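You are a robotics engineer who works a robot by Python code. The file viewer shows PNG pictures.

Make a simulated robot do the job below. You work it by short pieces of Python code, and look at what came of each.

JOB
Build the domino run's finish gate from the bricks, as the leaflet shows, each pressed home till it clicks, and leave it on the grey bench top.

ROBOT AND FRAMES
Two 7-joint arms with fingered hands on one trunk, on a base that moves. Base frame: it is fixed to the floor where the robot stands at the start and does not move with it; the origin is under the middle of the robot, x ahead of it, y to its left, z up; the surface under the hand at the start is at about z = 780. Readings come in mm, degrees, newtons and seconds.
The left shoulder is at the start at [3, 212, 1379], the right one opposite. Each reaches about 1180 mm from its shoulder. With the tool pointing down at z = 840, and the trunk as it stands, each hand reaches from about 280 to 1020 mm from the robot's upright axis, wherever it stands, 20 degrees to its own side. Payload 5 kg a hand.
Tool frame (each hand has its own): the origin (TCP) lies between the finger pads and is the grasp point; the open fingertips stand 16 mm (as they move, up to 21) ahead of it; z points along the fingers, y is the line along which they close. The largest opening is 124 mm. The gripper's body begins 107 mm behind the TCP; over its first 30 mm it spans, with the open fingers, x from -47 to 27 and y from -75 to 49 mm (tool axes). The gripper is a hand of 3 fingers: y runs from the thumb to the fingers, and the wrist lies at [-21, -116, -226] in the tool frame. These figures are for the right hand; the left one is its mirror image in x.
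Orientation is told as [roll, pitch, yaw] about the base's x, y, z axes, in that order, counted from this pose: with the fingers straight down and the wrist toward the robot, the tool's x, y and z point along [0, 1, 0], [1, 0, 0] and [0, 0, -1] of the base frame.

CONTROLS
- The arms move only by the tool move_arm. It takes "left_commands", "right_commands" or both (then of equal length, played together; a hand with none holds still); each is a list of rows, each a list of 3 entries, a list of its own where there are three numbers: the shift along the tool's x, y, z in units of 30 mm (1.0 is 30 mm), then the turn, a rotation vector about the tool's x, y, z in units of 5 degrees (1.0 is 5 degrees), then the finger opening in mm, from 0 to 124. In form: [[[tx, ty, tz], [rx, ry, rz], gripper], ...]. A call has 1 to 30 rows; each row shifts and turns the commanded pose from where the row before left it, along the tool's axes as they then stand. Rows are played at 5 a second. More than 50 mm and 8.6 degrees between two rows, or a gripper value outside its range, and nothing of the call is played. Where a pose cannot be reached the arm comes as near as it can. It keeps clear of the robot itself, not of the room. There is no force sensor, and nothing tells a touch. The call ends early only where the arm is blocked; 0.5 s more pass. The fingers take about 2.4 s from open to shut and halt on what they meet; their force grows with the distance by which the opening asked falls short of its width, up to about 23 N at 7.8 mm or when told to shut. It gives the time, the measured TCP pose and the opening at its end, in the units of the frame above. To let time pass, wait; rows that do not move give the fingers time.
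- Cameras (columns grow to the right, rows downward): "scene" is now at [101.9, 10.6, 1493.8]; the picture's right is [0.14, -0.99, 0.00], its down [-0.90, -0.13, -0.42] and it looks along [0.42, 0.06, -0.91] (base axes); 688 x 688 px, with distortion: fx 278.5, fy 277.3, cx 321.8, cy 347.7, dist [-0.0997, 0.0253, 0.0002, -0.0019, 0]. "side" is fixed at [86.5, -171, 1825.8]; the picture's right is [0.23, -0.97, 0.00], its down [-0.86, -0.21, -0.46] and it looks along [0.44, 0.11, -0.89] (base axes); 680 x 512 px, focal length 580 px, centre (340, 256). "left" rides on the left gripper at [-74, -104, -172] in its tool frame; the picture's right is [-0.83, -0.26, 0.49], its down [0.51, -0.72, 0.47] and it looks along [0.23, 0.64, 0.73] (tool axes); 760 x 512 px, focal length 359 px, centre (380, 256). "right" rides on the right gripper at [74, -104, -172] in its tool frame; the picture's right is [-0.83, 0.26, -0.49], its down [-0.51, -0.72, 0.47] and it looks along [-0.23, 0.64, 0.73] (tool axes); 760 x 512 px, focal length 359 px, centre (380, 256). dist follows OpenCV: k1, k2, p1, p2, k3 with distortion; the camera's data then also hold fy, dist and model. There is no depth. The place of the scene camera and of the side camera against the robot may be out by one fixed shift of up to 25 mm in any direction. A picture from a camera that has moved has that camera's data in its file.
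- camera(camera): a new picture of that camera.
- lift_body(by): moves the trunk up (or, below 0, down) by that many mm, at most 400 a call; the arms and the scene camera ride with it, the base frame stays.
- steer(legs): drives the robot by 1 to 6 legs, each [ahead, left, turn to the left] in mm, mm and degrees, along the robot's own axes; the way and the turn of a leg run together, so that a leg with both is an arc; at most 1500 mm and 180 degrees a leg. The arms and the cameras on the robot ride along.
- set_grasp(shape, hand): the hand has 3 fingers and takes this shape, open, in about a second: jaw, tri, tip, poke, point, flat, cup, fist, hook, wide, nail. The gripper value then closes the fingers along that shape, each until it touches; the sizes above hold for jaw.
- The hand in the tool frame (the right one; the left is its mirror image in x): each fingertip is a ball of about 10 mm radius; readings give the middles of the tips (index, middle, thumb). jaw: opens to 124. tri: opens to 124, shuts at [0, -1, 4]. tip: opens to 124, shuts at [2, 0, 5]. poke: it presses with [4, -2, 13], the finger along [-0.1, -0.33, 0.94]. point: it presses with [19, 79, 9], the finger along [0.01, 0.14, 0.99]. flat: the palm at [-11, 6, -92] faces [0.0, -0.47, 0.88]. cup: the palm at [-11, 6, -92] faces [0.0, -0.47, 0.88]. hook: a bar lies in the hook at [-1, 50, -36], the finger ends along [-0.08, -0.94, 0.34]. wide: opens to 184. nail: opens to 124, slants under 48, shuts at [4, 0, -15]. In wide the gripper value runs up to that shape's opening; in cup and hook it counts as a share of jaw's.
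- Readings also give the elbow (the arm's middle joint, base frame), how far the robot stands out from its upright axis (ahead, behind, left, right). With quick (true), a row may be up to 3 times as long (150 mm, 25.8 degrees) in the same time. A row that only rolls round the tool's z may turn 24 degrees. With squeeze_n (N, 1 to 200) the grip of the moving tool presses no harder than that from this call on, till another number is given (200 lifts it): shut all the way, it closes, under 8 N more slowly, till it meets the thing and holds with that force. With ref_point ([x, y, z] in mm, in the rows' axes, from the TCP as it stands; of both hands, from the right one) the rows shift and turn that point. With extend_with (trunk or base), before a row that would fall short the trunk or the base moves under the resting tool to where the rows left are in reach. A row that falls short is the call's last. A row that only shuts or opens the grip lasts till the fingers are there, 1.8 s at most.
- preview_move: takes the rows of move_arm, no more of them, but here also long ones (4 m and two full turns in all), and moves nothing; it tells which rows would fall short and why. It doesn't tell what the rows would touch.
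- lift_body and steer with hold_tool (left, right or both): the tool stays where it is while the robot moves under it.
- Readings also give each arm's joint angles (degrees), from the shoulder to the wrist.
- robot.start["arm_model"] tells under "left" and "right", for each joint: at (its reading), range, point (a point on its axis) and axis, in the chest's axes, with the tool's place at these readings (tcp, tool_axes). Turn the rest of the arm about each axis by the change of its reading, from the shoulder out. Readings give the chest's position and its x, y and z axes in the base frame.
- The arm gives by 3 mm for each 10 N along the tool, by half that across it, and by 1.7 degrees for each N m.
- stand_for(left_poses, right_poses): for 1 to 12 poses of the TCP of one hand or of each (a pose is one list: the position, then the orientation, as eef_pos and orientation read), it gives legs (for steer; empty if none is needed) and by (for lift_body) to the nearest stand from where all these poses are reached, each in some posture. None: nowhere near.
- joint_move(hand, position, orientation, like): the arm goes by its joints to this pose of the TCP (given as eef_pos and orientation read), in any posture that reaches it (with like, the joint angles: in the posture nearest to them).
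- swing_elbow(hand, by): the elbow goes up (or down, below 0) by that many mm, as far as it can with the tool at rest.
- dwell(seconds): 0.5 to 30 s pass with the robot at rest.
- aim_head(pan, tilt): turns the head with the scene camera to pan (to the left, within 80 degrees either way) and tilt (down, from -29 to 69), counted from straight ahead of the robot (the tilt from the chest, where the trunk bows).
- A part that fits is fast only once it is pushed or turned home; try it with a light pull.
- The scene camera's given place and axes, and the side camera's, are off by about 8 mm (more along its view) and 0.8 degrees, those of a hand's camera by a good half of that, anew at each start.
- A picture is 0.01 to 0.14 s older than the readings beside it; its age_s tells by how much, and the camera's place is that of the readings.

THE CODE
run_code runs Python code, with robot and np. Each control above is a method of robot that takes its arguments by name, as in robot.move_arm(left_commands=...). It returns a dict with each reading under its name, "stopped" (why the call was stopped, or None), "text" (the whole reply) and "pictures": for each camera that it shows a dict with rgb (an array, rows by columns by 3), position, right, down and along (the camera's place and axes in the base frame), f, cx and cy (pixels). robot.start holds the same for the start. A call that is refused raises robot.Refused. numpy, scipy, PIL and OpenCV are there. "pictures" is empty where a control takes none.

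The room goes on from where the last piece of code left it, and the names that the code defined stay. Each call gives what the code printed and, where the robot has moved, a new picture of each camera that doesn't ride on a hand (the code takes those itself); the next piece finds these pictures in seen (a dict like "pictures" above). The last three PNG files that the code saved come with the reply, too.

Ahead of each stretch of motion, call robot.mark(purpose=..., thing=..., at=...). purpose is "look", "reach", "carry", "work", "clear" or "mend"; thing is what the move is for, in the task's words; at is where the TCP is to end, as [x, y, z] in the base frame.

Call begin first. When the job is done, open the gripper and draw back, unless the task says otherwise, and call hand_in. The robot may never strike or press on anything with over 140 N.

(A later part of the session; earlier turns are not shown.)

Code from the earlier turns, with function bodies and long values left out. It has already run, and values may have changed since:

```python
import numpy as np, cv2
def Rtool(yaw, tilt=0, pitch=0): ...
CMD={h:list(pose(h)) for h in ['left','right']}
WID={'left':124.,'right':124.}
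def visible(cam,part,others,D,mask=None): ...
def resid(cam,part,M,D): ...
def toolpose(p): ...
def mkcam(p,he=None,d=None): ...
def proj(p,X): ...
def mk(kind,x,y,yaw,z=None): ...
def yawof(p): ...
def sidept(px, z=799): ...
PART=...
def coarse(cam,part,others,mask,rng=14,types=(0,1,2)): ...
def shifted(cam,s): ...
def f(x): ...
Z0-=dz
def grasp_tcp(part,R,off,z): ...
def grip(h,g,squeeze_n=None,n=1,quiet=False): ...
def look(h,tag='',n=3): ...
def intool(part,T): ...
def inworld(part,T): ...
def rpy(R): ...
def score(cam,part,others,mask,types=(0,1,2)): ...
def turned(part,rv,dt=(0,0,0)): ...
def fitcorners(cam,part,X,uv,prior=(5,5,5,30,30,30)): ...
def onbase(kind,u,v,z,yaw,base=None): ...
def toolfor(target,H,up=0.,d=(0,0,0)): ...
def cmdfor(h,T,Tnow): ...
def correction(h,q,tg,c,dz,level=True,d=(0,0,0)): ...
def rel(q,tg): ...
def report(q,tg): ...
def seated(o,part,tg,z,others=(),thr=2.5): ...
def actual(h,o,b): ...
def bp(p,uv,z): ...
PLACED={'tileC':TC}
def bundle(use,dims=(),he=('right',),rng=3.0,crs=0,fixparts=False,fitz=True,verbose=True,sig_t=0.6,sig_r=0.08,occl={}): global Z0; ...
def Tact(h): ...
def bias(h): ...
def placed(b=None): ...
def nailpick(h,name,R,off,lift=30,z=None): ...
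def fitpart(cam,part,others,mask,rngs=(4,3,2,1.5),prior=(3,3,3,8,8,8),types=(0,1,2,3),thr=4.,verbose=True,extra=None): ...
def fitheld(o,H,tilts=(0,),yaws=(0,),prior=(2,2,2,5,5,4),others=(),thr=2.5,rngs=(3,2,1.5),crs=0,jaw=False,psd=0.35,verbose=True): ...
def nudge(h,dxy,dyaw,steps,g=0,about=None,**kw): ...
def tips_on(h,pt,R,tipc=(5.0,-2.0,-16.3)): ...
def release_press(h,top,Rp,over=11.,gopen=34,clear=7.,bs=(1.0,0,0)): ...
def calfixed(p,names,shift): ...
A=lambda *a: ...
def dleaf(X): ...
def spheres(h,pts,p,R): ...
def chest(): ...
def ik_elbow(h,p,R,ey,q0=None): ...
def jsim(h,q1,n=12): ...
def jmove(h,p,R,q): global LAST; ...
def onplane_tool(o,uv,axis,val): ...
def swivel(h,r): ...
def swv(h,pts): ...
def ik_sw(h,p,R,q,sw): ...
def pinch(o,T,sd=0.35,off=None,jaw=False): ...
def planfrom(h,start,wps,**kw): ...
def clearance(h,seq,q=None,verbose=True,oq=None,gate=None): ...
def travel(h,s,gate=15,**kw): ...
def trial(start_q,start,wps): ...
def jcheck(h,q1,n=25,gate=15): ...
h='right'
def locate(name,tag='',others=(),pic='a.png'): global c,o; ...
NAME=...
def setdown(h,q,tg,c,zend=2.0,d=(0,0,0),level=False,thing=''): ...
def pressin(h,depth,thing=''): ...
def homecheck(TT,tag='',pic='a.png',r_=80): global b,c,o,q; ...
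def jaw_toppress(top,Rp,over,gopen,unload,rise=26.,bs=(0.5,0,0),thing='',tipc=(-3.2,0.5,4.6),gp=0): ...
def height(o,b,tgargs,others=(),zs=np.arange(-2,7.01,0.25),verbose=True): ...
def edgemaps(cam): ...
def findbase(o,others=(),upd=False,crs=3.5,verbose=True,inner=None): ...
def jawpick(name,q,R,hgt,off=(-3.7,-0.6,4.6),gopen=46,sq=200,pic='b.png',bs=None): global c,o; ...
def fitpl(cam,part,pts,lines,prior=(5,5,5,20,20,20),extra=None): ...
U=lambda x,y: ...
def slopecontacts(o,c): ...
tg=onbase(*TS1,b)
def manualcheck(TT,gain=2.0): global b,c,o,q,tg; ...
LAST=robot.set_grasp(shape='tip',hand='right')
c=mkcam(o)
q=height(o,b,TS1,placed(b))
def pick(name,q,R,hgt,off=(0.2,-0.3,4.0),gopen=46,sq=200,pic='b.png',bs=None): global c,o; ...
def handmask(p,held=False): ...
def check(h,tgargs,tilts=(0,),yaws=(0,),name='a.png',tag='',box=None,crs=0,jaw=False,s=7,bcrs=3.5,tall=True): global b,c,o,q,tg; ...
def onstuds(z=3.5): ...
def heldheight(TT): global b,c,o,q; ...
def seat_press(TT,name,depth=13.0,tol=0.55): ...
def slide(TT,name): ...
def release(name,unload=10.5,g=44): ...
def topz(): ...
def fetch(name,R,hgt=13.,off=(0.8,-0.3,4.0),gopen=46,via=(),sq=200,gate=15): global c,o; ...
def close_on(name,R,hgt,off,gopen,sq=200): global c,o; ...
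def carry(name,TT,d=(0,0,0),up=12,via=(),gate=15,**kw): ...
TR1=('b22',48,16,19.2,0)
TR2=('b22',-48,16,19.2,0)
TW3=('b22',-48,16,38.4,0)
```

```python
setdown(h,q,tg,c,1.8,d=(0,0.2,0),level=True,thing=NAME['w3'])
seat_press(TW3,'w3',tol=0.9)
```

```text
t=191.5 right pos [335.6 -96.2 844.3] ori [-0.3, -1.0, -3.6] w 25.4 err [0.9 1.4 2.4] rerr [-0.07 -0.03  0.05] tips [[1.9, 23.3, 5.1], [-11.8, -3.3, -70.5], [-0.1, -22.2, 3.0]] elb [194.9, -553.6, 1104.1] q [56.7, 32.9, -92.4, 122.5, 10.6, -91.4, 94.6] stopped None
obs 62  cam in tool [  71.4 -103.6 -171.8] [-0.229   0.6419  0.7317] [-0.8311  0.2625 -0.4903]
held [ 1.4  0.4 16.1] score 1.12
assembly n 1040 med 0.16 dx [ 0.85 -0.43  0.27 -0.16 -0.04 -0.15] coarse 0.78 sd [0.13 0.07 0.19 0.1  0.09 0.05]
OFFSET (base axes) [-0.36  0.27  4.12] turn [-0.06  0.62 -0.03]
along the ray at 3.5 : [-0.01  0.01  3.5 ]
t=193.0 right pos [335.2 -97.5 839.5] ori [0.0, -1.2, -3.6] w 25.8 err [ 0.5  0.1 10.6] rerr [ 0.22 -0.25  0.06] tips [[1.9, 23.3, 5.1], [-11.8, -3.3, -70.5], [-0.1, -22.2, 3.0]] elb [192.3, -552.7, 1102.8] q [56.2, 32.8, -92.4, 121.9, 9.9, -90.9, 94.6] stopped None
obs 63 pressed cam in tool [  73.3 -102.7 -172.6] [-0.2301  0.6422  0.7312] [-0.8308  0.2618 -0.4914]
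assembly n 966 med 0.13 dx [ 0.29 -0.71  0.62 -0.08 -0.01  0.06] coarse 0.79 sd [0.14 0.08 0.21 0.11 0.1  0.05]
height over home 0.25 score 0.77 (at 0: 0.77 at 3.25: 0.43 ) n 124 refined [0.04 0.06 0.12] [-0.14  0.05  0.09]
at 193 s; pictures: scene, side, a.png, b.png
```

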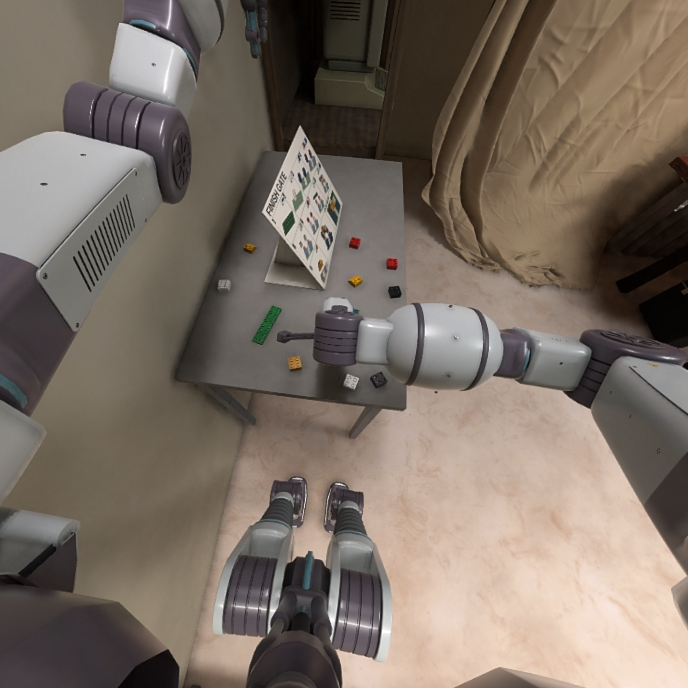

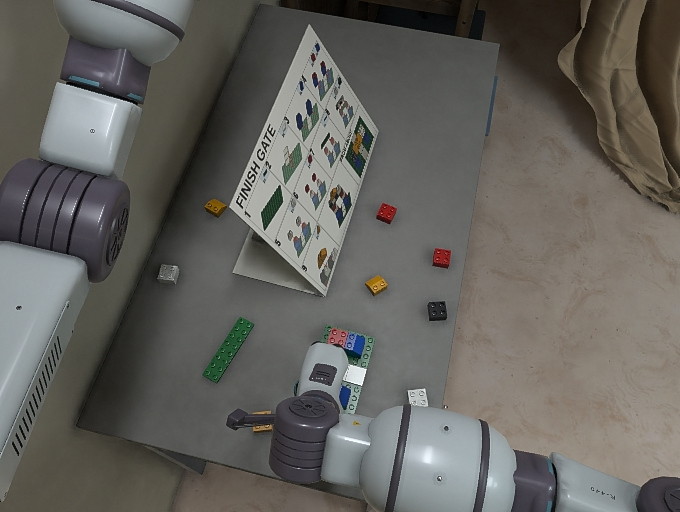

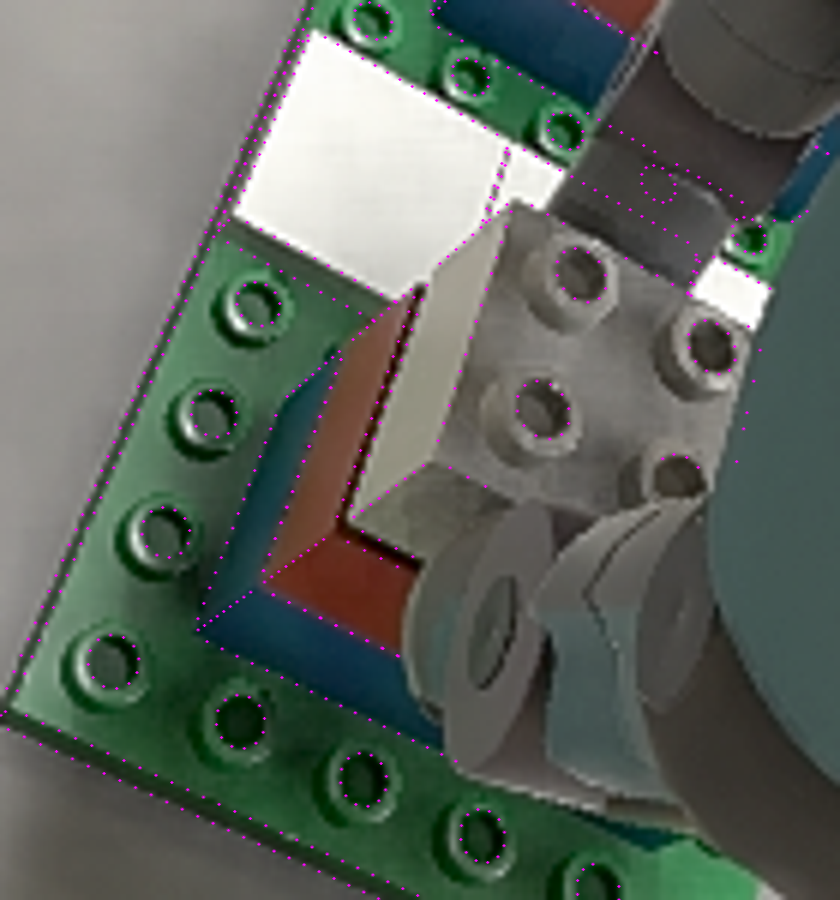

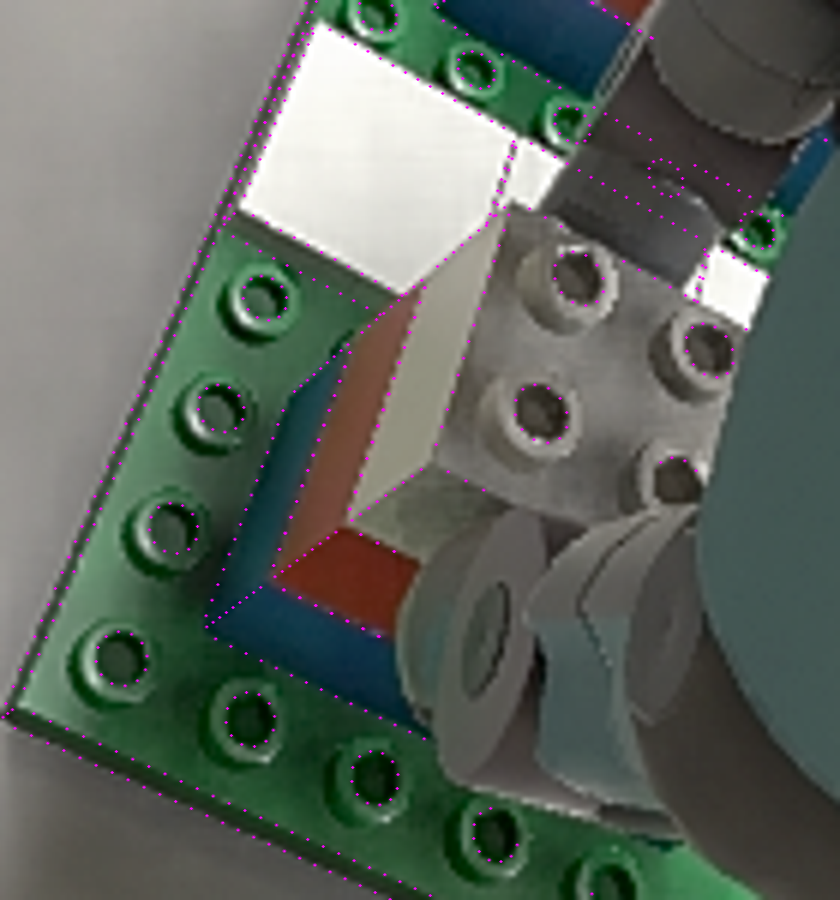

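```python
print(CMD['right'][0],WID['right'],rpy(CMD['right'][1]) if 0 else '', LAST['right_joint angles'], topz())
def dryfetch(name,R,via=(),hgt=13.,off=(0.8,-0.3,4.0),gopen=46,unload=10.5,ztop=None):
    off=np.array(off,float); pg=np.r_[PART[name]['t'][:2],Z0+hgt]-R@off-np.array([0.8,0,0.6]); p0=CMD[h][0]+[0,0,unload]; zc=max((ztop or topz())+30,p0[2]+28)
    d=pg[:2]-p0[:2]; d=d/np.linalg.norm(d)
    wps=[(np.r_[p0[:2],zc+8],None,gopen)]+list(via)+[(np.r_[pg[:2]-8*d,max(pg[2]+62,0.5*(zc+pg[2]+62))],R,gopen),(pg+[0,0,30],R,gopen)]
    s=planfrom(h,(p0,CMD[h][1],44),wps,v=40,w=8,blend=20); s=s[:-1]+planfrom(h,s[-2],[(pg+[0,0,25],R,gopen),(pg,R,gopen)],v=12,blend=4)
    clearance(h,s); return s
for tilt in (0,10,17,25):
  for via in ([ (np.array([400,150,875.]),Rtool(3,tilt*0.7),46)],[ (np.array([395,190,870.]),Rtool(3,tilt*0.7),46)]):
    print(tilt,via[0][0]); s=dryfetch('w4',Rtool(5.7,tilt),via=via)
```

```text
[334.70932074 -97.61851372 828.9245537 ] 0  [56.2, 32.8, -92.4, 121.9, 9.9, -90.9, 94.6] 828.1111881873841
0 [400. 150. 875.]
right 19 rows, ik True {'wall': (-29, 'cam', 15), 'leaf': (72, 'fing', 5), 'other': (68, 'wrist', 9)} end q [ 61. -11. -90.  62.  19. -71.  80.] elbow [ 250. -193. 1111.] swivel 65
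0 [395. 190. 870.]
right 19 rows, ik True {'wall': (-29, 'cam', 15), 'leaf': (80, 'fing', 5), 'other': (72, 'wrist', 9)} end q [ 61. -11. -89.  62.  19. -71.  80.] elbow [ 249. -193. 1110.] swivel 64
10 [400. 150. 875.]
right 19 rows, ik True {'wall': (4, 'cam', 15), 'leaf': (71, 'fing', 5), 'other': (78, 'wrist', 9)} end q [ 60.  -6. -87.  68.  18. -64.  84.] elbow [ 249. -233. 1094.] swivel 63
10 [395. 190. 870.]
right 19 rows, ik True {'wall': (4, 'cam', 15), 'leaf': (80, 'fing', 5), 'other': (78, 'wrist', 9)} end q [ 59.  -6. -87.  68.  18. -64.  84.] elbow [ 249. -233. 1093.] swivel 62
17 [400. 150. 875.]
right 19 rows, ik True {'wall': (28, 'cam', 15), 'leaf': (70, 'fing', 6), 'other': (91, 'wrist', 9)} end q [ 58.  -3. -86.  70.  17. -58.  87.] elbow [ 245. -258. 1083.] swivel 62
17 [395. 190. 870.]
right 19 rows, ik True {'wall': (28, 'cam', 15), 'leaf': (79, 'fing', 5), 'other': (88, 'wrist', 9)} end q [ 58.  -3. -86.  70.  17. -58.  87.] elbow [ 245. -258. 1082.] swivel 61
25 [400. 150. 875.]
right 19 rows, ik True {'wall': (49, 'tip', 18), 'leaf': (69, 'fing', 6), 'other': (109, 'wrist', 9)} end q [ 56.  -0. -85.  72.  16. -51.  90.] elbow [ 238. -283. 1070.] swivel 60
25 [395. 190. 870.]
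right 19 rows, ik True {'wall': (49, 'tip', 18), 'leaf': (78, 'fing', 5), 'other': (103, 'wrist', 9)} end q [ 56.  -0. -85.  72.  16. -51.  90.] elbow [ 238. -283. 1069.] swivel 60
at 193 s; pictures: none, as the robot has not moved
```

```python
NAME.setdefault('w4','white 2x2 brick'); print(NAME)
PLACED['w3']=TW3; release('w3')
pg=fetch('w4',Rtool(5.7,17),via=[(np.array([400,150,875.]),Rtool(3,12),46)])
```

```text
{'B1': 'blue 2x4 brick', 'B2': 'blue 2x4 brick', 's1': 'blue slope', 's2': 'blue slope', 'y1': 'yellow slope', 'y2': 'yellow slope', 'beam': 'green 2x8 plate', 'r1': 'red brick', 'r2': 'red brick', 'r3': 'red brick', 'r4': 'red brick', 'w1': 'white brick', 'w2': 'white brick', 'w3': 'white brick', 'w4': 'white brick', 'k1': 'black brick', 'k2': 'black brick'}
right 19 rows, ik True {'wall': (28, 'cam', 15), 'leaf': (70, 'fing', 6), 'other': (88, 'wrist', 10)} end q [ 58.  -3. -86.  70.  17. -58.  87.] elbow [ 246. -258. 1081.] swivel 61
obs 64 at w4 cam in tool [  74.3 -101.2 -170. ] [-0.2298  0.641   0.7322] [-0.8315  0.2616 -0.4901]
fit b22 n 156 med 0.21 dx [-0.71  0.22  1.28 -0.03 -0.02  0.23] sd [0.23 0.05 0.38 0.14 0.14 0.22]
grasp error [-2.7  1.2  0.3]
t=200.3 right pos [492.4 252.6 795.8] ori [16.5, -0.2, 5.5] w 32.0 err [ 1.3 -0.6  0.8] rerr [-0.48 -0.25 -0.2 ] tips [[2.5, 23.4, 3.9], [-11.7, -4.2, -68.6], [1.5, -23.9, 3.7]] elb [245.2, -254.8, 1081.8] q [58.3, -3.5, -86.5, 70.6, 16.9, -58.9, 87.3] stopped None
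held [-2.2  0.1 15.1]
at 200 s; pictures: scene, side
```

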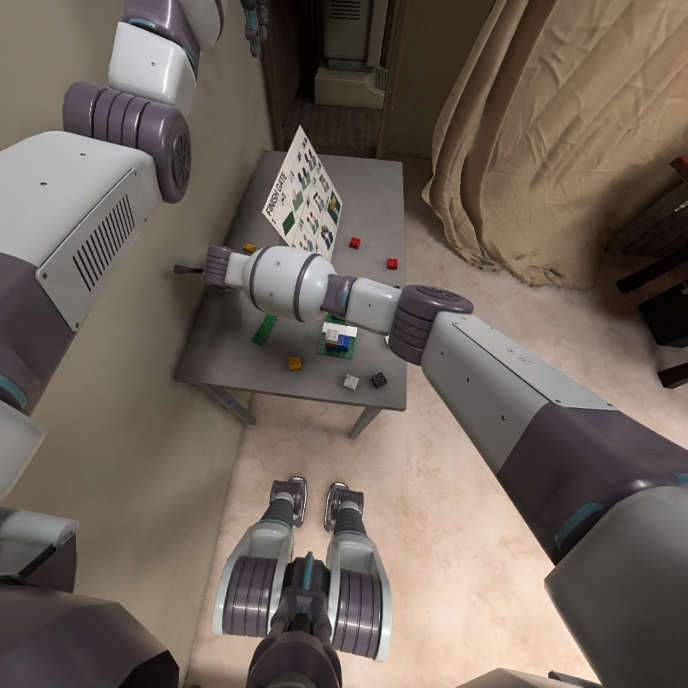

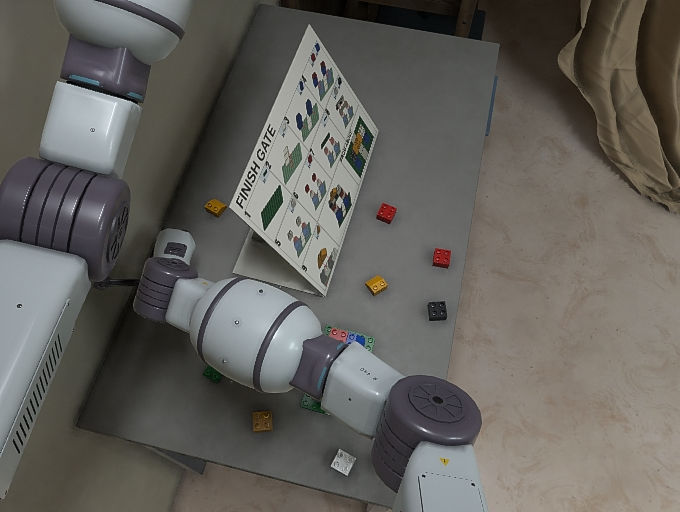

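```python
TW4=('b22',48,16,38.4,0)
carry('w4',TW4,via=[(np.array([420,160,868.]),None,0)])
```

```text
right 18 rows, ik True {'wall': (27, 'cam', 0), 'leaf': (15, 'fing', 8), 'other': (107, 'wrist', 3)} end q [ 55.  39. -83. 115.  16. -65.  93.] elbow [ 169. -598. 1119.] swivel 74
t=204.4 right pos [ 434.  -105.5  851. ] ori [16.5, -0.2, -3.1] w 29.4 err [ 1.7 -1.4  0.6] rerr [-0.17 -0.03 -0.06] tips [[1.7, 24.1, 5.4], [-12.1, -2.0, -71.8], [1.5, -23.9, 3.7]] elb [166.1, -600.5, 1117.3] q [54.3, 39.3, -82.2, 114.5, 15.8, -65.6, 92.6] stopped None
obs 65  cam in tool [  74.6 -102.4 -172.9] [-0.2315  0.6408  0.7319] [-0.8318  0.2597 -0.4905]
held [-1.3  0.5 16.7] score 1.0
assembly n 774 med 0.22 dx [ 0.65 -0.15  0.95 -0.2   0.04  0.14] coarse 0.83 sd [0.07 0.05 0.24 0.08 0.07 0.05]
OFFSET (base axes) [ 1.69 -0.12 10.47] turn [ 1.65 -0.02  0.41]
at 204 s; pictures: scene, side, a.png
```

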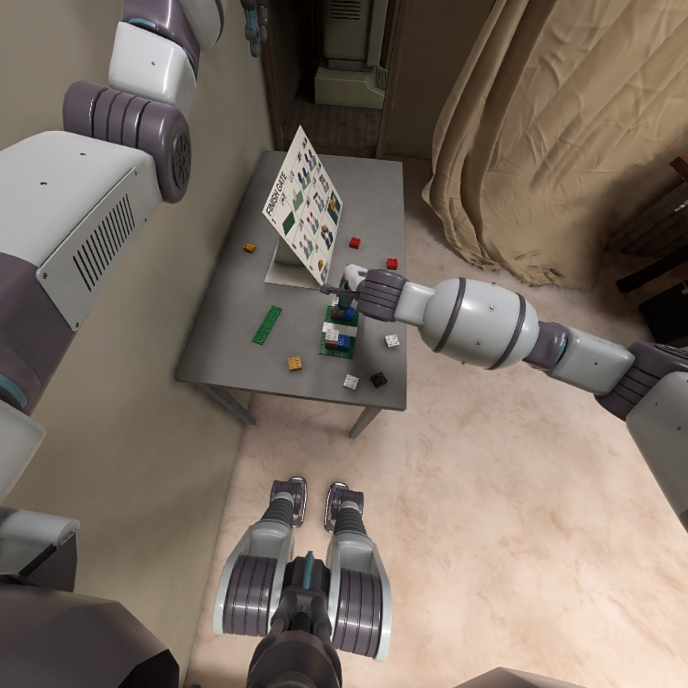

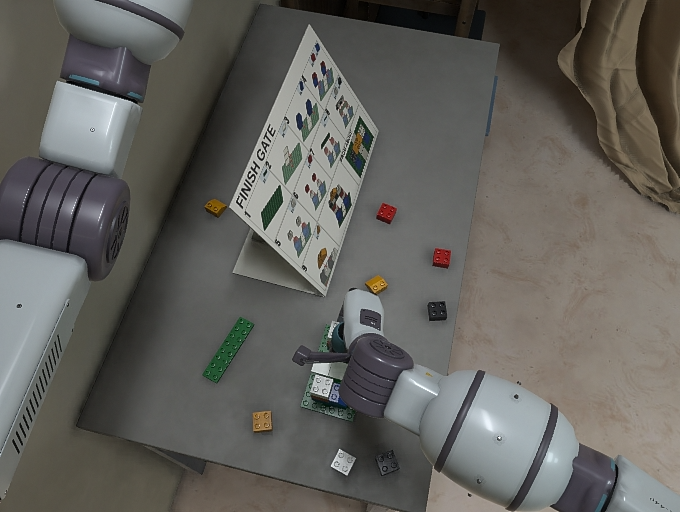

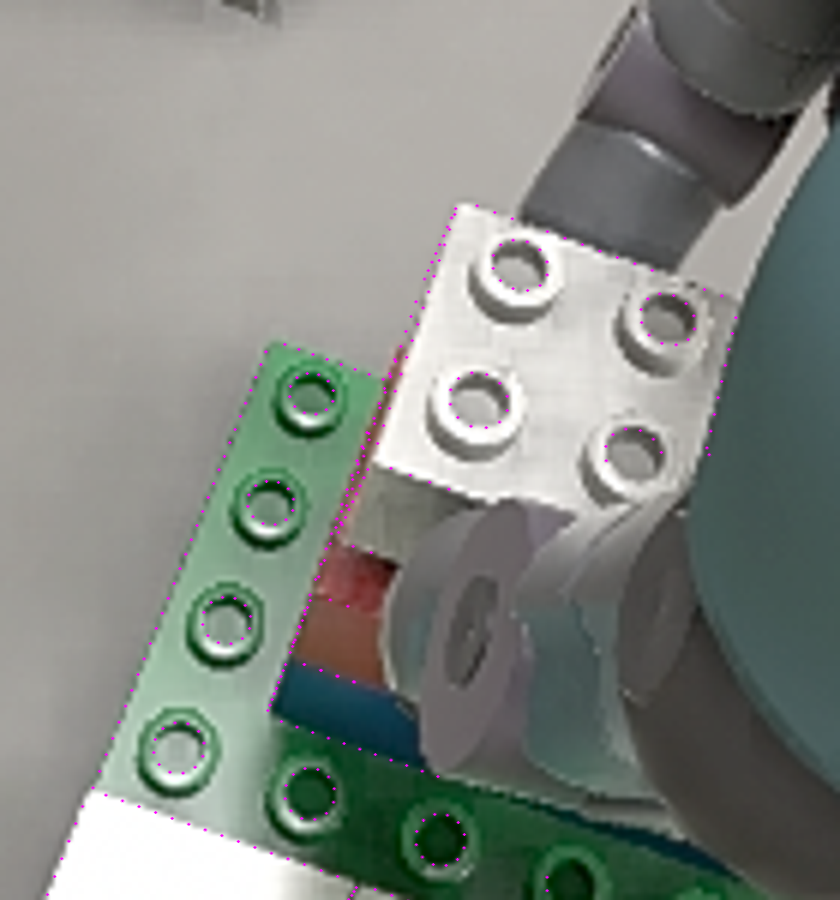

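```python
setdown(h,q,tg,c,1.8,d=(-0.2,0.2,0),level=True,thing=NAME['w4']); seat_press(TW4,'w4',tol=0.9)
```

```text
t=206.1 right pos [ 431.5 -104.3  843.4] ori [15.1, -0.3, -3.7] w 29.9 err [ 1.1 -1.   1.6] rerr [ 0.07 -0.07 -0.25] tips [[1.8, 22.4, 4.0], [-12.1, -2.0, -71.8], [1.5, -23.9, 3.7]] elb [172.2, -593.2, 1114.5] q [54.7, 38.6, -83.3, 114.2, 15.0, -67.5, 93.1] stopped None
obs 66  cam in tool [  73.3 -104.5 -172.9] [-0.231   0.6415  0.7316] [-0.8293  0.2634 -0.4929]
held [-1.4 -0.1 15.7] score 0.94
assembly n 857 med 0.2 dx [-0.97  0.17 -0.13 -0.17  0.08 -0.13] coarse 0.84 sd [0.08 0.05 0.23 0.07 0.07 0.04]
OFFSET (base axes) [-1.52 -0.35  4.64] turn [-0.4  -0.59 -0.65]
along the ray at 3.5 : [-0.93 -0.52  3.5 ]
NOT SEATED
at 206 s; pictures: scene, side, a.png
```

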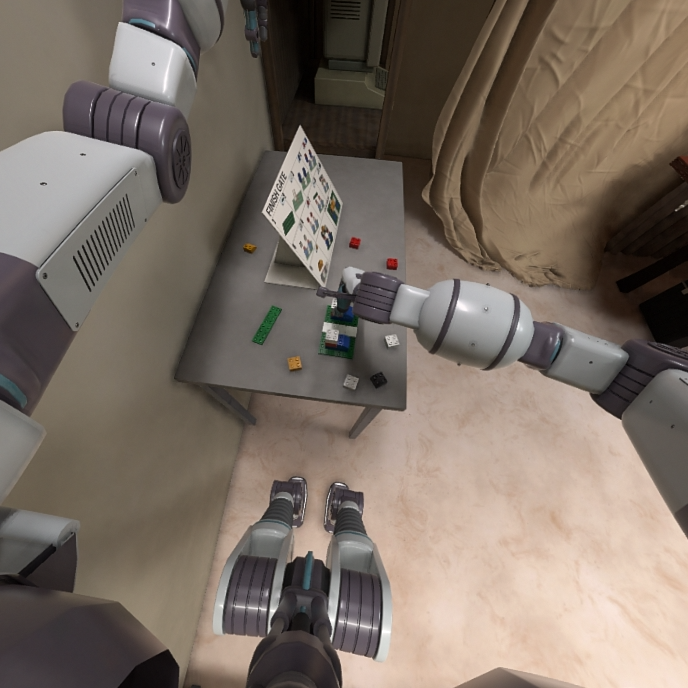

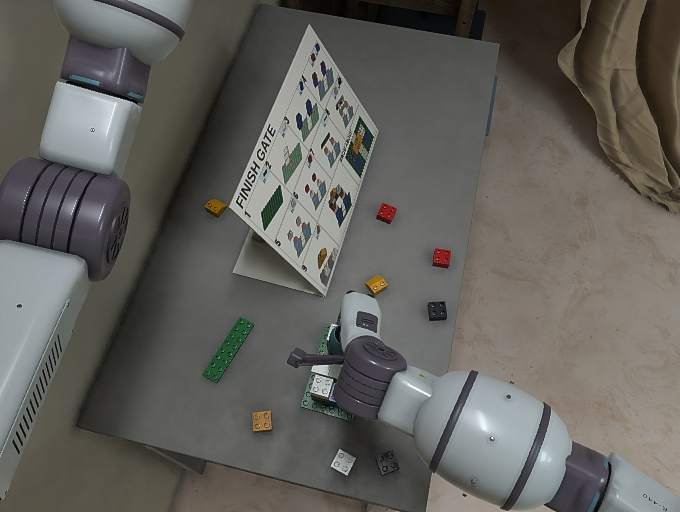

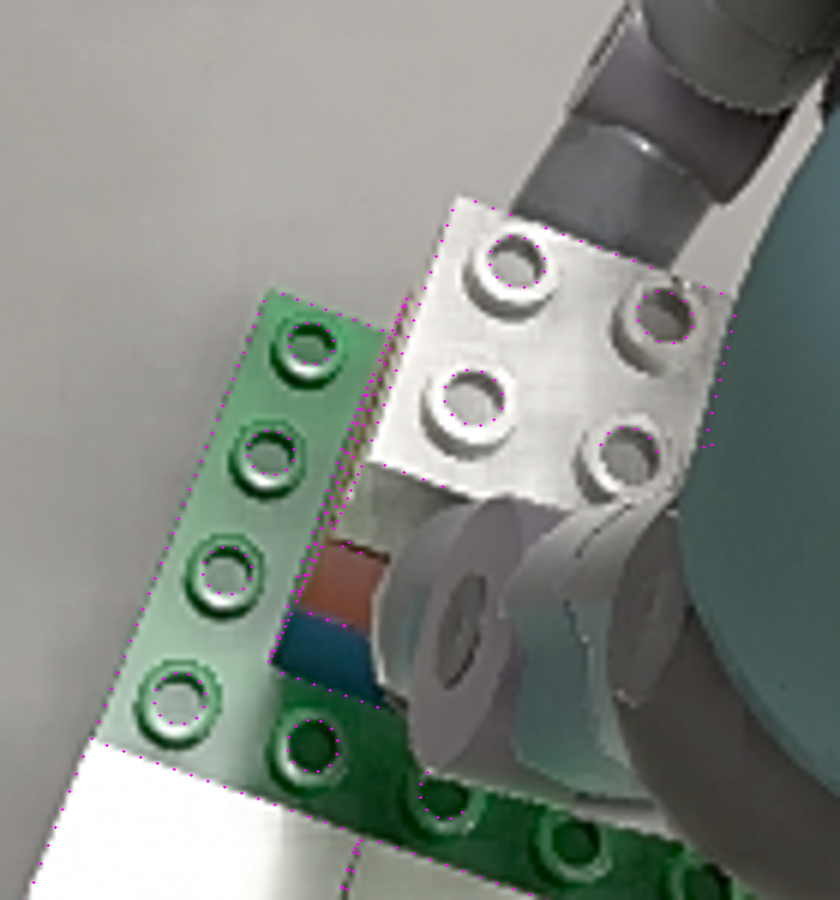

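```python
slide(TW4,'w4'); seat_press(TW4,'w4',tol=0.9)
```

```text
along the ray at 4.1 : [-1.24 -0.43  4.1 ]
t=207.5 right pos [ 432.4 -103.2  844.3] ori [15.2, -0.4, -3.2] w 30.1 err [ 0.7 -0.3  2.8] rerr [ 0.17 -0.17 -0.4 ] tips [[2.1, 23.1, 4.0], [-12.3, -2.3, -69.8], [1.2, -23.2, 3.9]] elb [173.0, -591.9, 1115.0] q [54.8, 38.5, -83.3, 113.9, 15.3, -66.9, 92.6] stopped None
obs 67  cam in tool [  74.  -103.2 -171. ] [-0.2339  0.6401  0.7319] [-0.8286  0.2626 -0.4946]
held [-1.5  0.4 16.6] score 0.94
assembly n 856 med 0.2 dx [ 0.55  1.13  0.25 -0.17  0.07  0.3 ] coarse 0.84 sd [0.08 0.05 0.23 0.07 0.07 0.04]
OFFSET (base axes) [ 0.02 -0.1   3.44] turn [-0.52 -0.38 -0.67]
along the ray at 3.5 : [-0.01 -0.09  3.5 ]
t=209.0 right pos [ 433.5 -103.5  839.3] ori [15.4, -0.6, -3.1] w 31.2 err [ 1.8 -0.6 10.8] rerr [ 0.36 -0.38 -0.3 ] tips [[3.0, 21.9, 4.2], [-12.3, -2.3, -69.8], [1.5, -23.3, 3.3]] elb [168.6, -590.2, 1112.5] q [54.1, 38.4, -83.1, 113.3, 14.5, -66.0, 92.7] stopped None
obs 68 pressed cam in tool [  73.3 -104.5 -172.4] [-0.2321  0.6423  0.7305] [-0.8304  0.2602 -0.4927]
assembly n 793 med 0.21 dx [ 0.51 -0.27  1.33 -0.17  0.    0.01] coarse 0.84 sd [0.08 0.05 0.23 0.07 0.07 0.05]
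height over home 0.0 score 0.75 (at 0: 0.75 at 3.25: 0.5 ) n 146 refined [ 0.1   0.03 -0.03] [ 0.12 -0.36 -0.22]
at 209 s; pictures: scene, side, a.png, b.png
```

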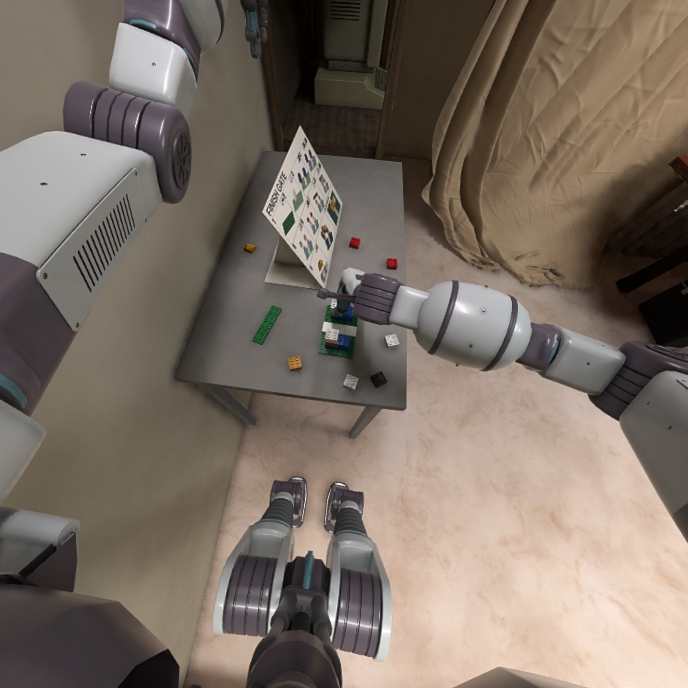

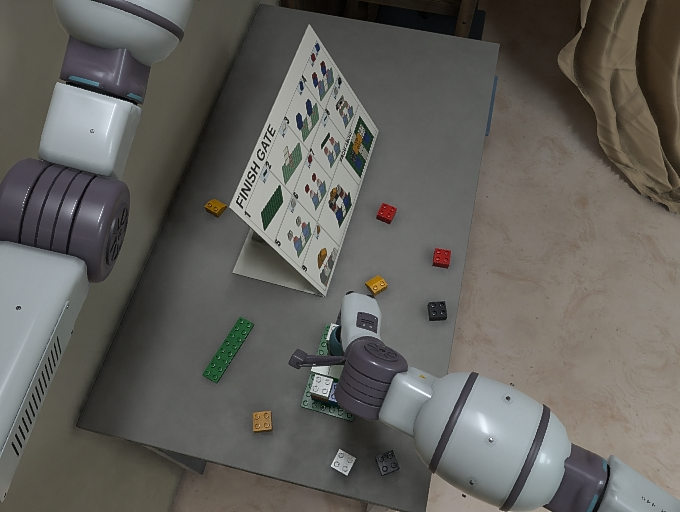

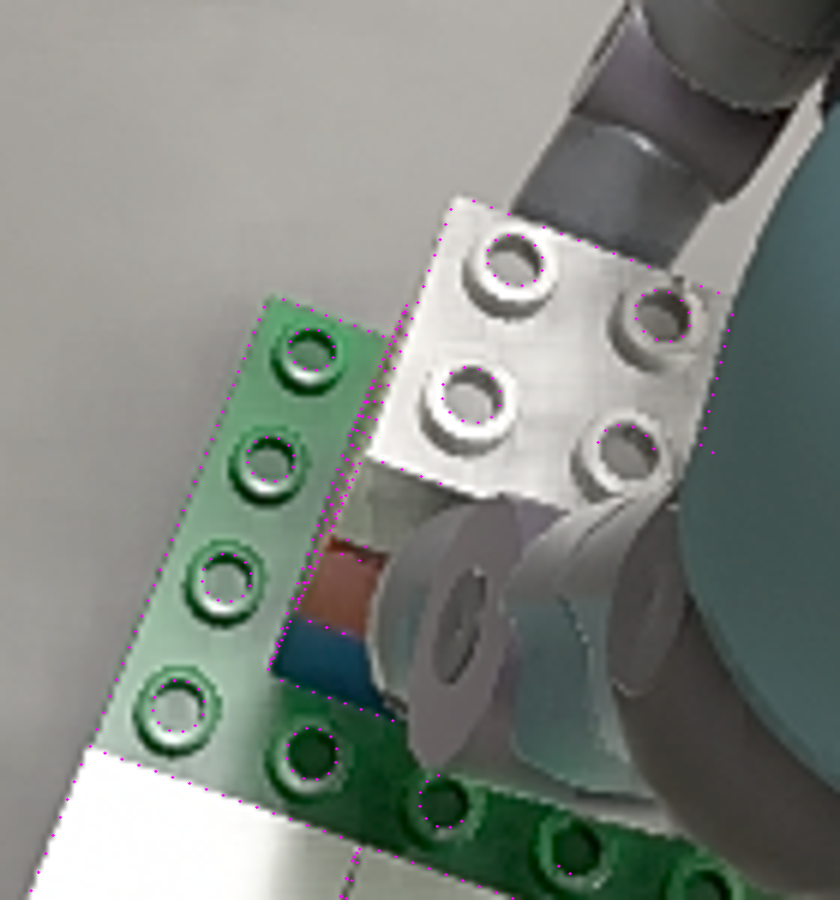

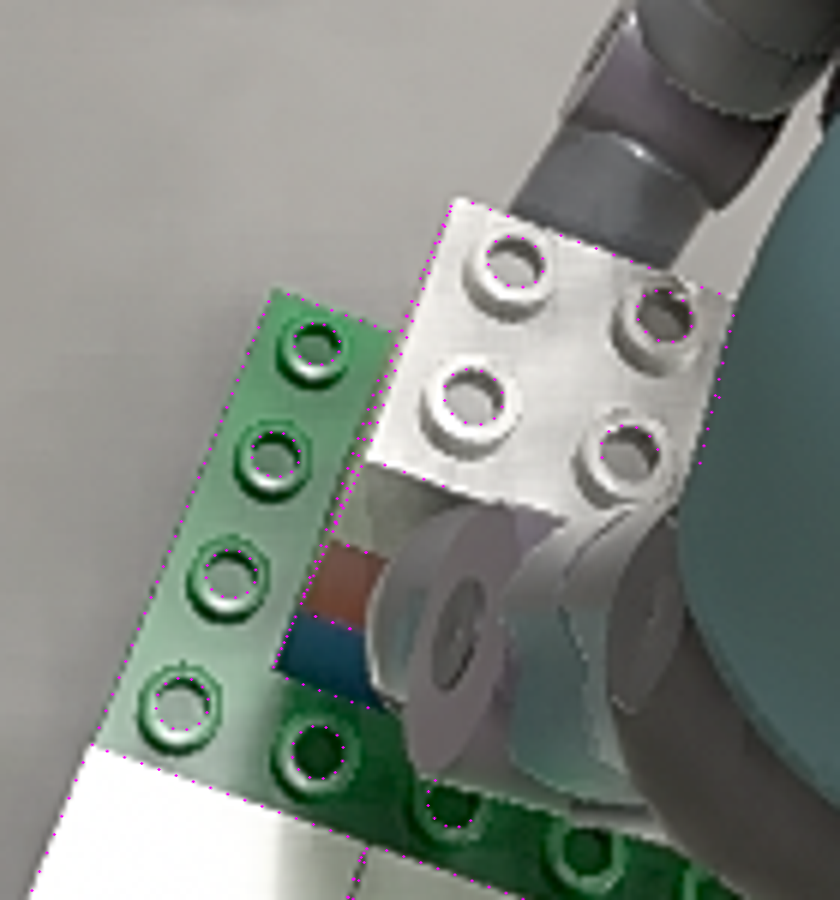

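```python
s=dryfetch('r4',Rtool(yawof(PART['r4'])),via=[(np.array([540,-150,880.]),None,46)])
s=dryfetch('r3',Rtool(yawof(PART['r3'])))
PLACED['w4']=TW4; release('w4')
pg=fetch('r3',Rtool(yawof(PART['r3'])))
TR3=('b22',48,16,57.6,0)
carry('r3',TR3)
```

```text
right 17 rows, ik True {'wall': (325, 'cam', 16), 'leaf': (51, 'tip', 16), 'other': (227, 'cam', 1)} end q [ 68.  14. -84.  57.  30. -58.  73.] elbow [ 289. -402. 1154.] swivel 77
right 16 rows, ik True {'wall': (360, 'cam', 0), 'leaf': (89, 'tip', 0), 'other': (227, 'cam', 1)} end q [ 66.  35. -86.  79.  34. -49.  61.] elbow [ 228. -567. 1169.] swivel 85
right 16 rows, ik True {'wall': (360, 'cam', 0), 'leaf': (89, 'tip', 0), 'other': (227, 'cam', 1)} end q [ 66.  35. -85.  79.  33. -49.  61.] elbow [ 228. -568. 1168.] swivel 85
obs 69 at r3 cam in tool [  72.7 -103.2 -172.1] [-0.2312  0.6404  0.7324] [-0.8303  0.2626 -0.4916]
fit b22 n 178 med 0.19 dx [-0.36  0.32  0.24 -0.02 -0.08  0.  ] sd [0.23 0.13 0.34 0.13 0.14 0.18]
grasp error [ 0.3  1.5 -1.4]
t=216.4 right pos [ 653.2 -260.7  795.5] ori [-0.2, -0.1, 2.2] w 30.9 err [ 0.1 -0.9  1.5] rerr [-0.2  -0.11 -0.32] tips [[1.5, 24.1, 4.1], [-12.3, -5.0, -62.6], [-0.3, -22.0, 2.8]] elb [229.2, -565.1, 1167.9] q [65.7, 35.0, -85.3, 79.3, 33.0, -49.7, 61.7] stopped None
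held [ 1.4  1.5 16. ]
right 14 rows, ik True {'wall': (309, 'cam', 10), 'leaf': (93, 'tip', 13), 'other': (191, 'cam', 9)} end q [ 62.  32. -88. 114.  20. -85.  87.] elbow [ 223. -548. 1139.] swivel 75
t=219.5 right pos [ 432.  -102.8  872. ] ori [-0.3, 0.2, -2.8] w 30.4 err [ 0.2 -0.7  1.6] rerr [-0.09  0.06 -0.07] tips [[1.5, 24.1, 4.1], [-11.8, -3.1, -71.2], [-0.3, -22.0, 2.8]] elb [222.2, -551.2, 1138.6] q [62.1, 32.5, -87.2, 113.9, 20.0, -84.6, 86.9] stopped None
obs 70  cam in tool [  72.3 -102.2 -171.4] [-0.2324  0.6404  0.732 ] [-0.8305  0.261  -0.492 ]
held [ 1.3  1.2 15. ] score 1.11
assembly n 1221 med 0.17 dx [-0.25 -0.63  0.09 -0.11  0.03 -0.01] coarse 0.79 sd [0.07 0.07 0.19 0.06 0.07 0.04]
OFFSET (base axes) [ 0.35 -1.33 13.59] turn [-0.11  1.39  1.06]
at 220 s; pictures: scene, side, a.png
```

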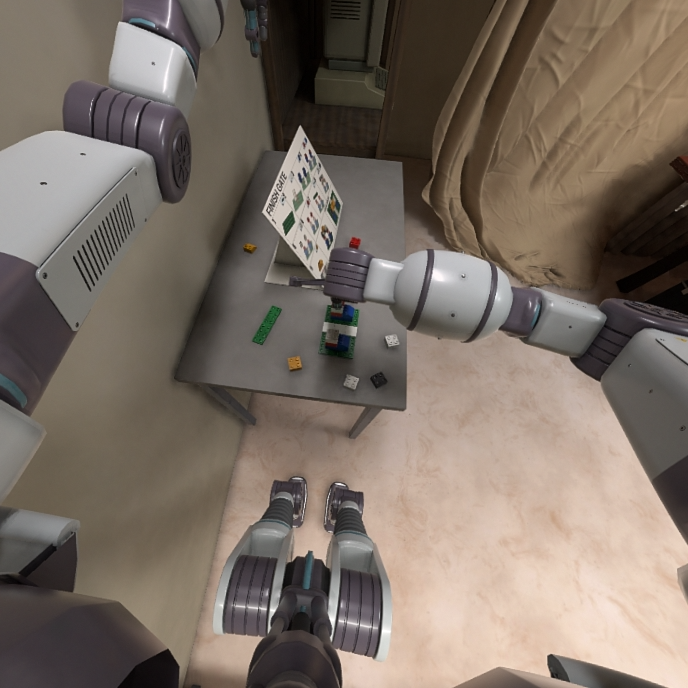

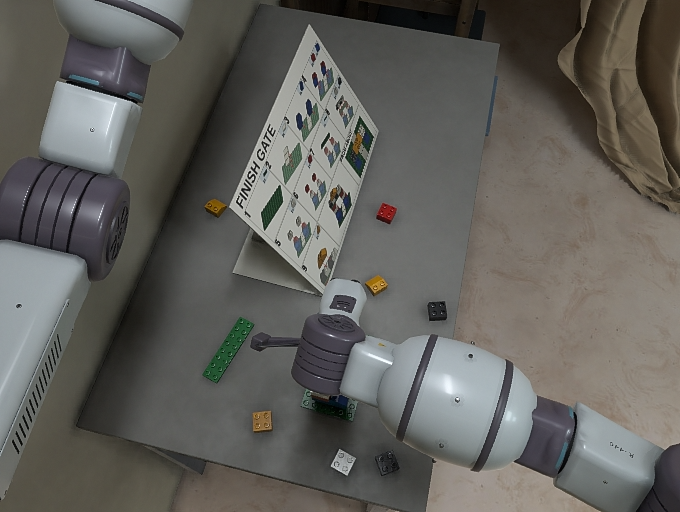

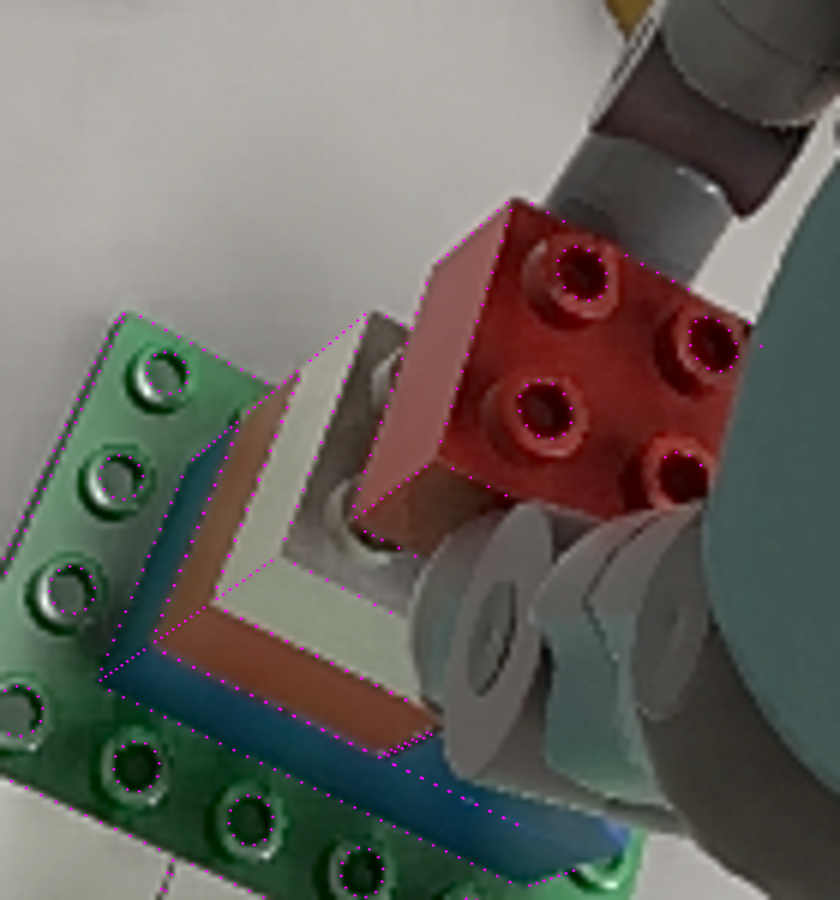

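```python
setdown(h,q,tg,c,1.8,d=(0,0.1,0),level=True,thing=NAME['r3']); seat_press(TR3,'r3',tol=0.9)
```

```text
t=221.0 right pos [ 430.8 -100.3  863.9] ori [0.2, -1.2, -3.8] w 30.5 err [-0.2  0.3  5.3] rerr [ 0.2   0.01 -0.  ] tips [[1.5, 24.1, 4.1], [-11.8, -3.1, -71.2], [0.1, -21.5, 4.4]] elb [220.1, -547.3, 1133.5] q [61.4, 32.0, -88.3, 113.5, 17.4, -84.5, 89.1] stopped None
obs 71  cam in tool [  73.5 -101.8 -170.3] [-0.2326  0.6418  0.7308] [-0.8297  0.2611 -0.4934]
held [ 1.3  1.3 14.8] score 1.0
assembly n 1136 med 0.16 dx [-0.4   0.73  0.44 -0.06  0.07  0.04] coarse 0.8 sd [0.07 0.07 0.19 0.06 0.06 0.04]
OFFSET (base axes) [0.35 1.04 4.97] turn [0.37 0.29 0.1 ]
along the ray at 3.5 : [1.19 0.42 3.5 ]
NOT SEATED
at 221 s; pictures: scene, side, a.png
```

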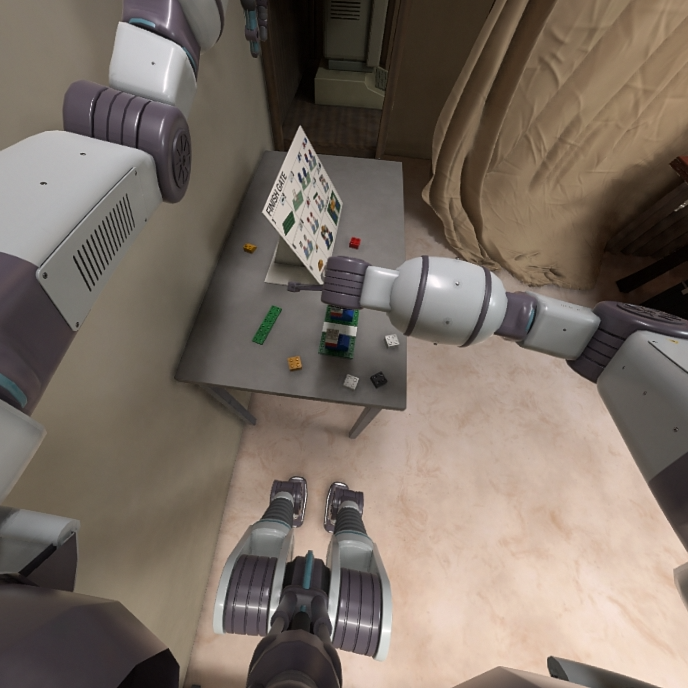

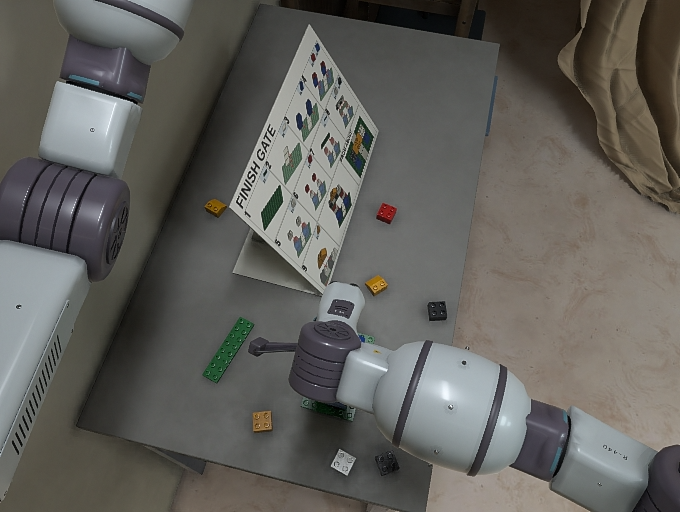

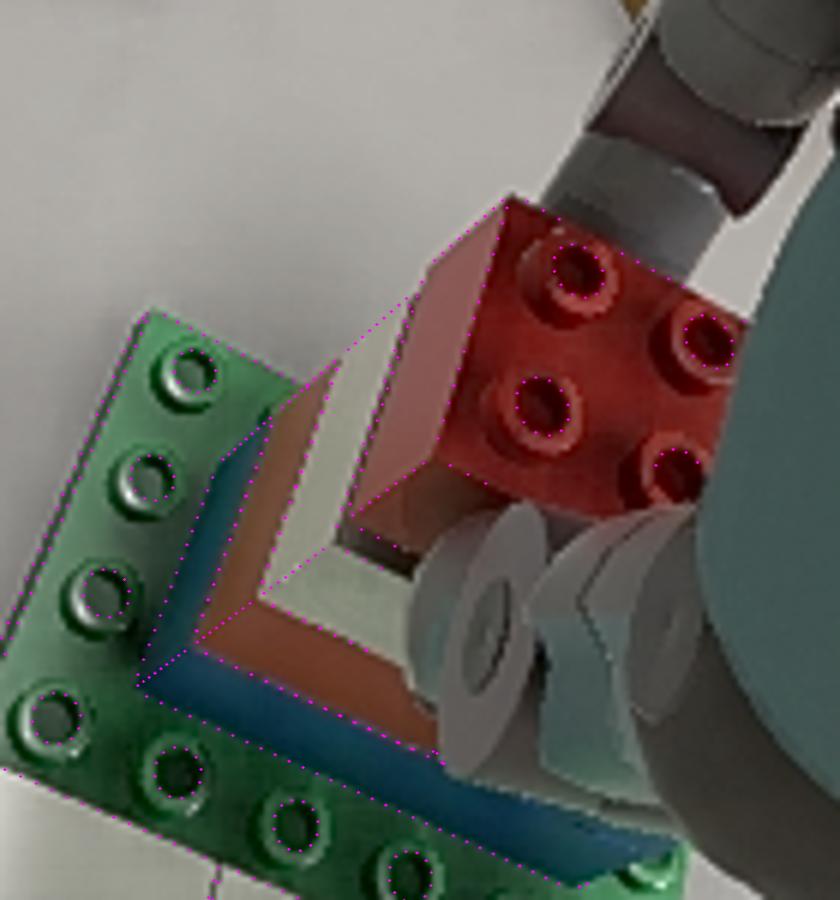

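```python
def slide2(TT,name,free=1.2):
    e=onstuds(4.3); load=max(0.,LAST['right_eef_pos'][2]-CMD[h][0][2]-free)
    robot.mark(purpose='work',thing=NAME[name]+': seat it on its studs',at=(CMD[h][0]-np.r_[e[:2],0]).tolist())
    nudge(h,-e[:2],-rpy(q['R']@tg['R'].T)[2],(-load-0.2,-load+0.2,-load+1.2,-load+2.4),about=q['t'])
print([k for k in LAST if k.startswith('right')])
slide2(TR3,'r3'); seat_press(TR3,'r3',tol=0.9)
```

```text
['right_eef_pos', 'right_orientation', 'right_width', 'right_shape', 'right_fingertips', 'right_joint angles', 'right_elbow', "right joints allow a turn about the tool's z of"]
along the ray at 4.3 : [0.73 0.76 4.3 ]
t=222.0 right pos [ 431.  -102.6  864.2] ori [0.1, -1.2, -3.8] w 28.7 err [ 0.7 -1.2  3.9] rerr [0.1  0.02 0.09] tips [[2.1, 24.0, 5.1], [-11.8, -3.1, -71.2], [0.4, -21.6, 3.5]] elb [222.0, -546.5, 1132.0] q [61.4, 32.2, -88.2, 113.7, 17.3, -84.6, 89.0] stopped None
obs 72  cam in tool [  75.1 -101.3 -170.5] [-0.233   0.6434  0.7293] [-0.8286  0.2611 -0.4951]
held [ 1.6  1.3 15.7] score 1.09
assembly n 1138 med 0.17 dx [ 1.54 -0.44  1.01 -0.12 -0.    0.02] coarse 0.78 sd [0.07 0.07 0.19 0.06 0.06 0.04]
OFFSET (base axes) [-0.44  0.17  3.97] turn [ 0.18  0.02 -0.23]
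along the ray at 3.5 : [-0.17 -0.03  3.5 ]
t=223.5 right pos [ 431.3 -102.2  858.1] ori [0.4, -1.6, -3.7] w 30.4 err [ 1.  -0.8 10.8] rerr [ 0.37 -0.4   0.2 ] tips [[2.1, 24.0, 5.1], [-11.8, -3.1, -71.2], [0.0, -21.0, 1.7]] elb [218.1, -547.0, 1130.7] q [60.7, 32.1, -88.2, 113.2, 16.5, -83.9, 89.1] stopped None
obs 73 pressed cam in tool [  74.7 -103.1 -170.5] [-0.2348  0.6406  0.7311] [-0.8298  0.2596 -0.494 ]
assembly n 1131 med 0.15 dx [-0.73 -0.19  0.14 -0.14  0.03 -0.03] coarse 0.8 sd [0.07 0.07 0.19 0.06 0.06 0.04]
height over home 0.0 score 0.7 (at 0: 0.7 at 3.25: 0.34 ) n 126 refined [ 0.02  0.03 -0.12] [ 0.19 -0.13 -0.1 ]
at 224 s; pictures: scene, side, a.png, b.png
```

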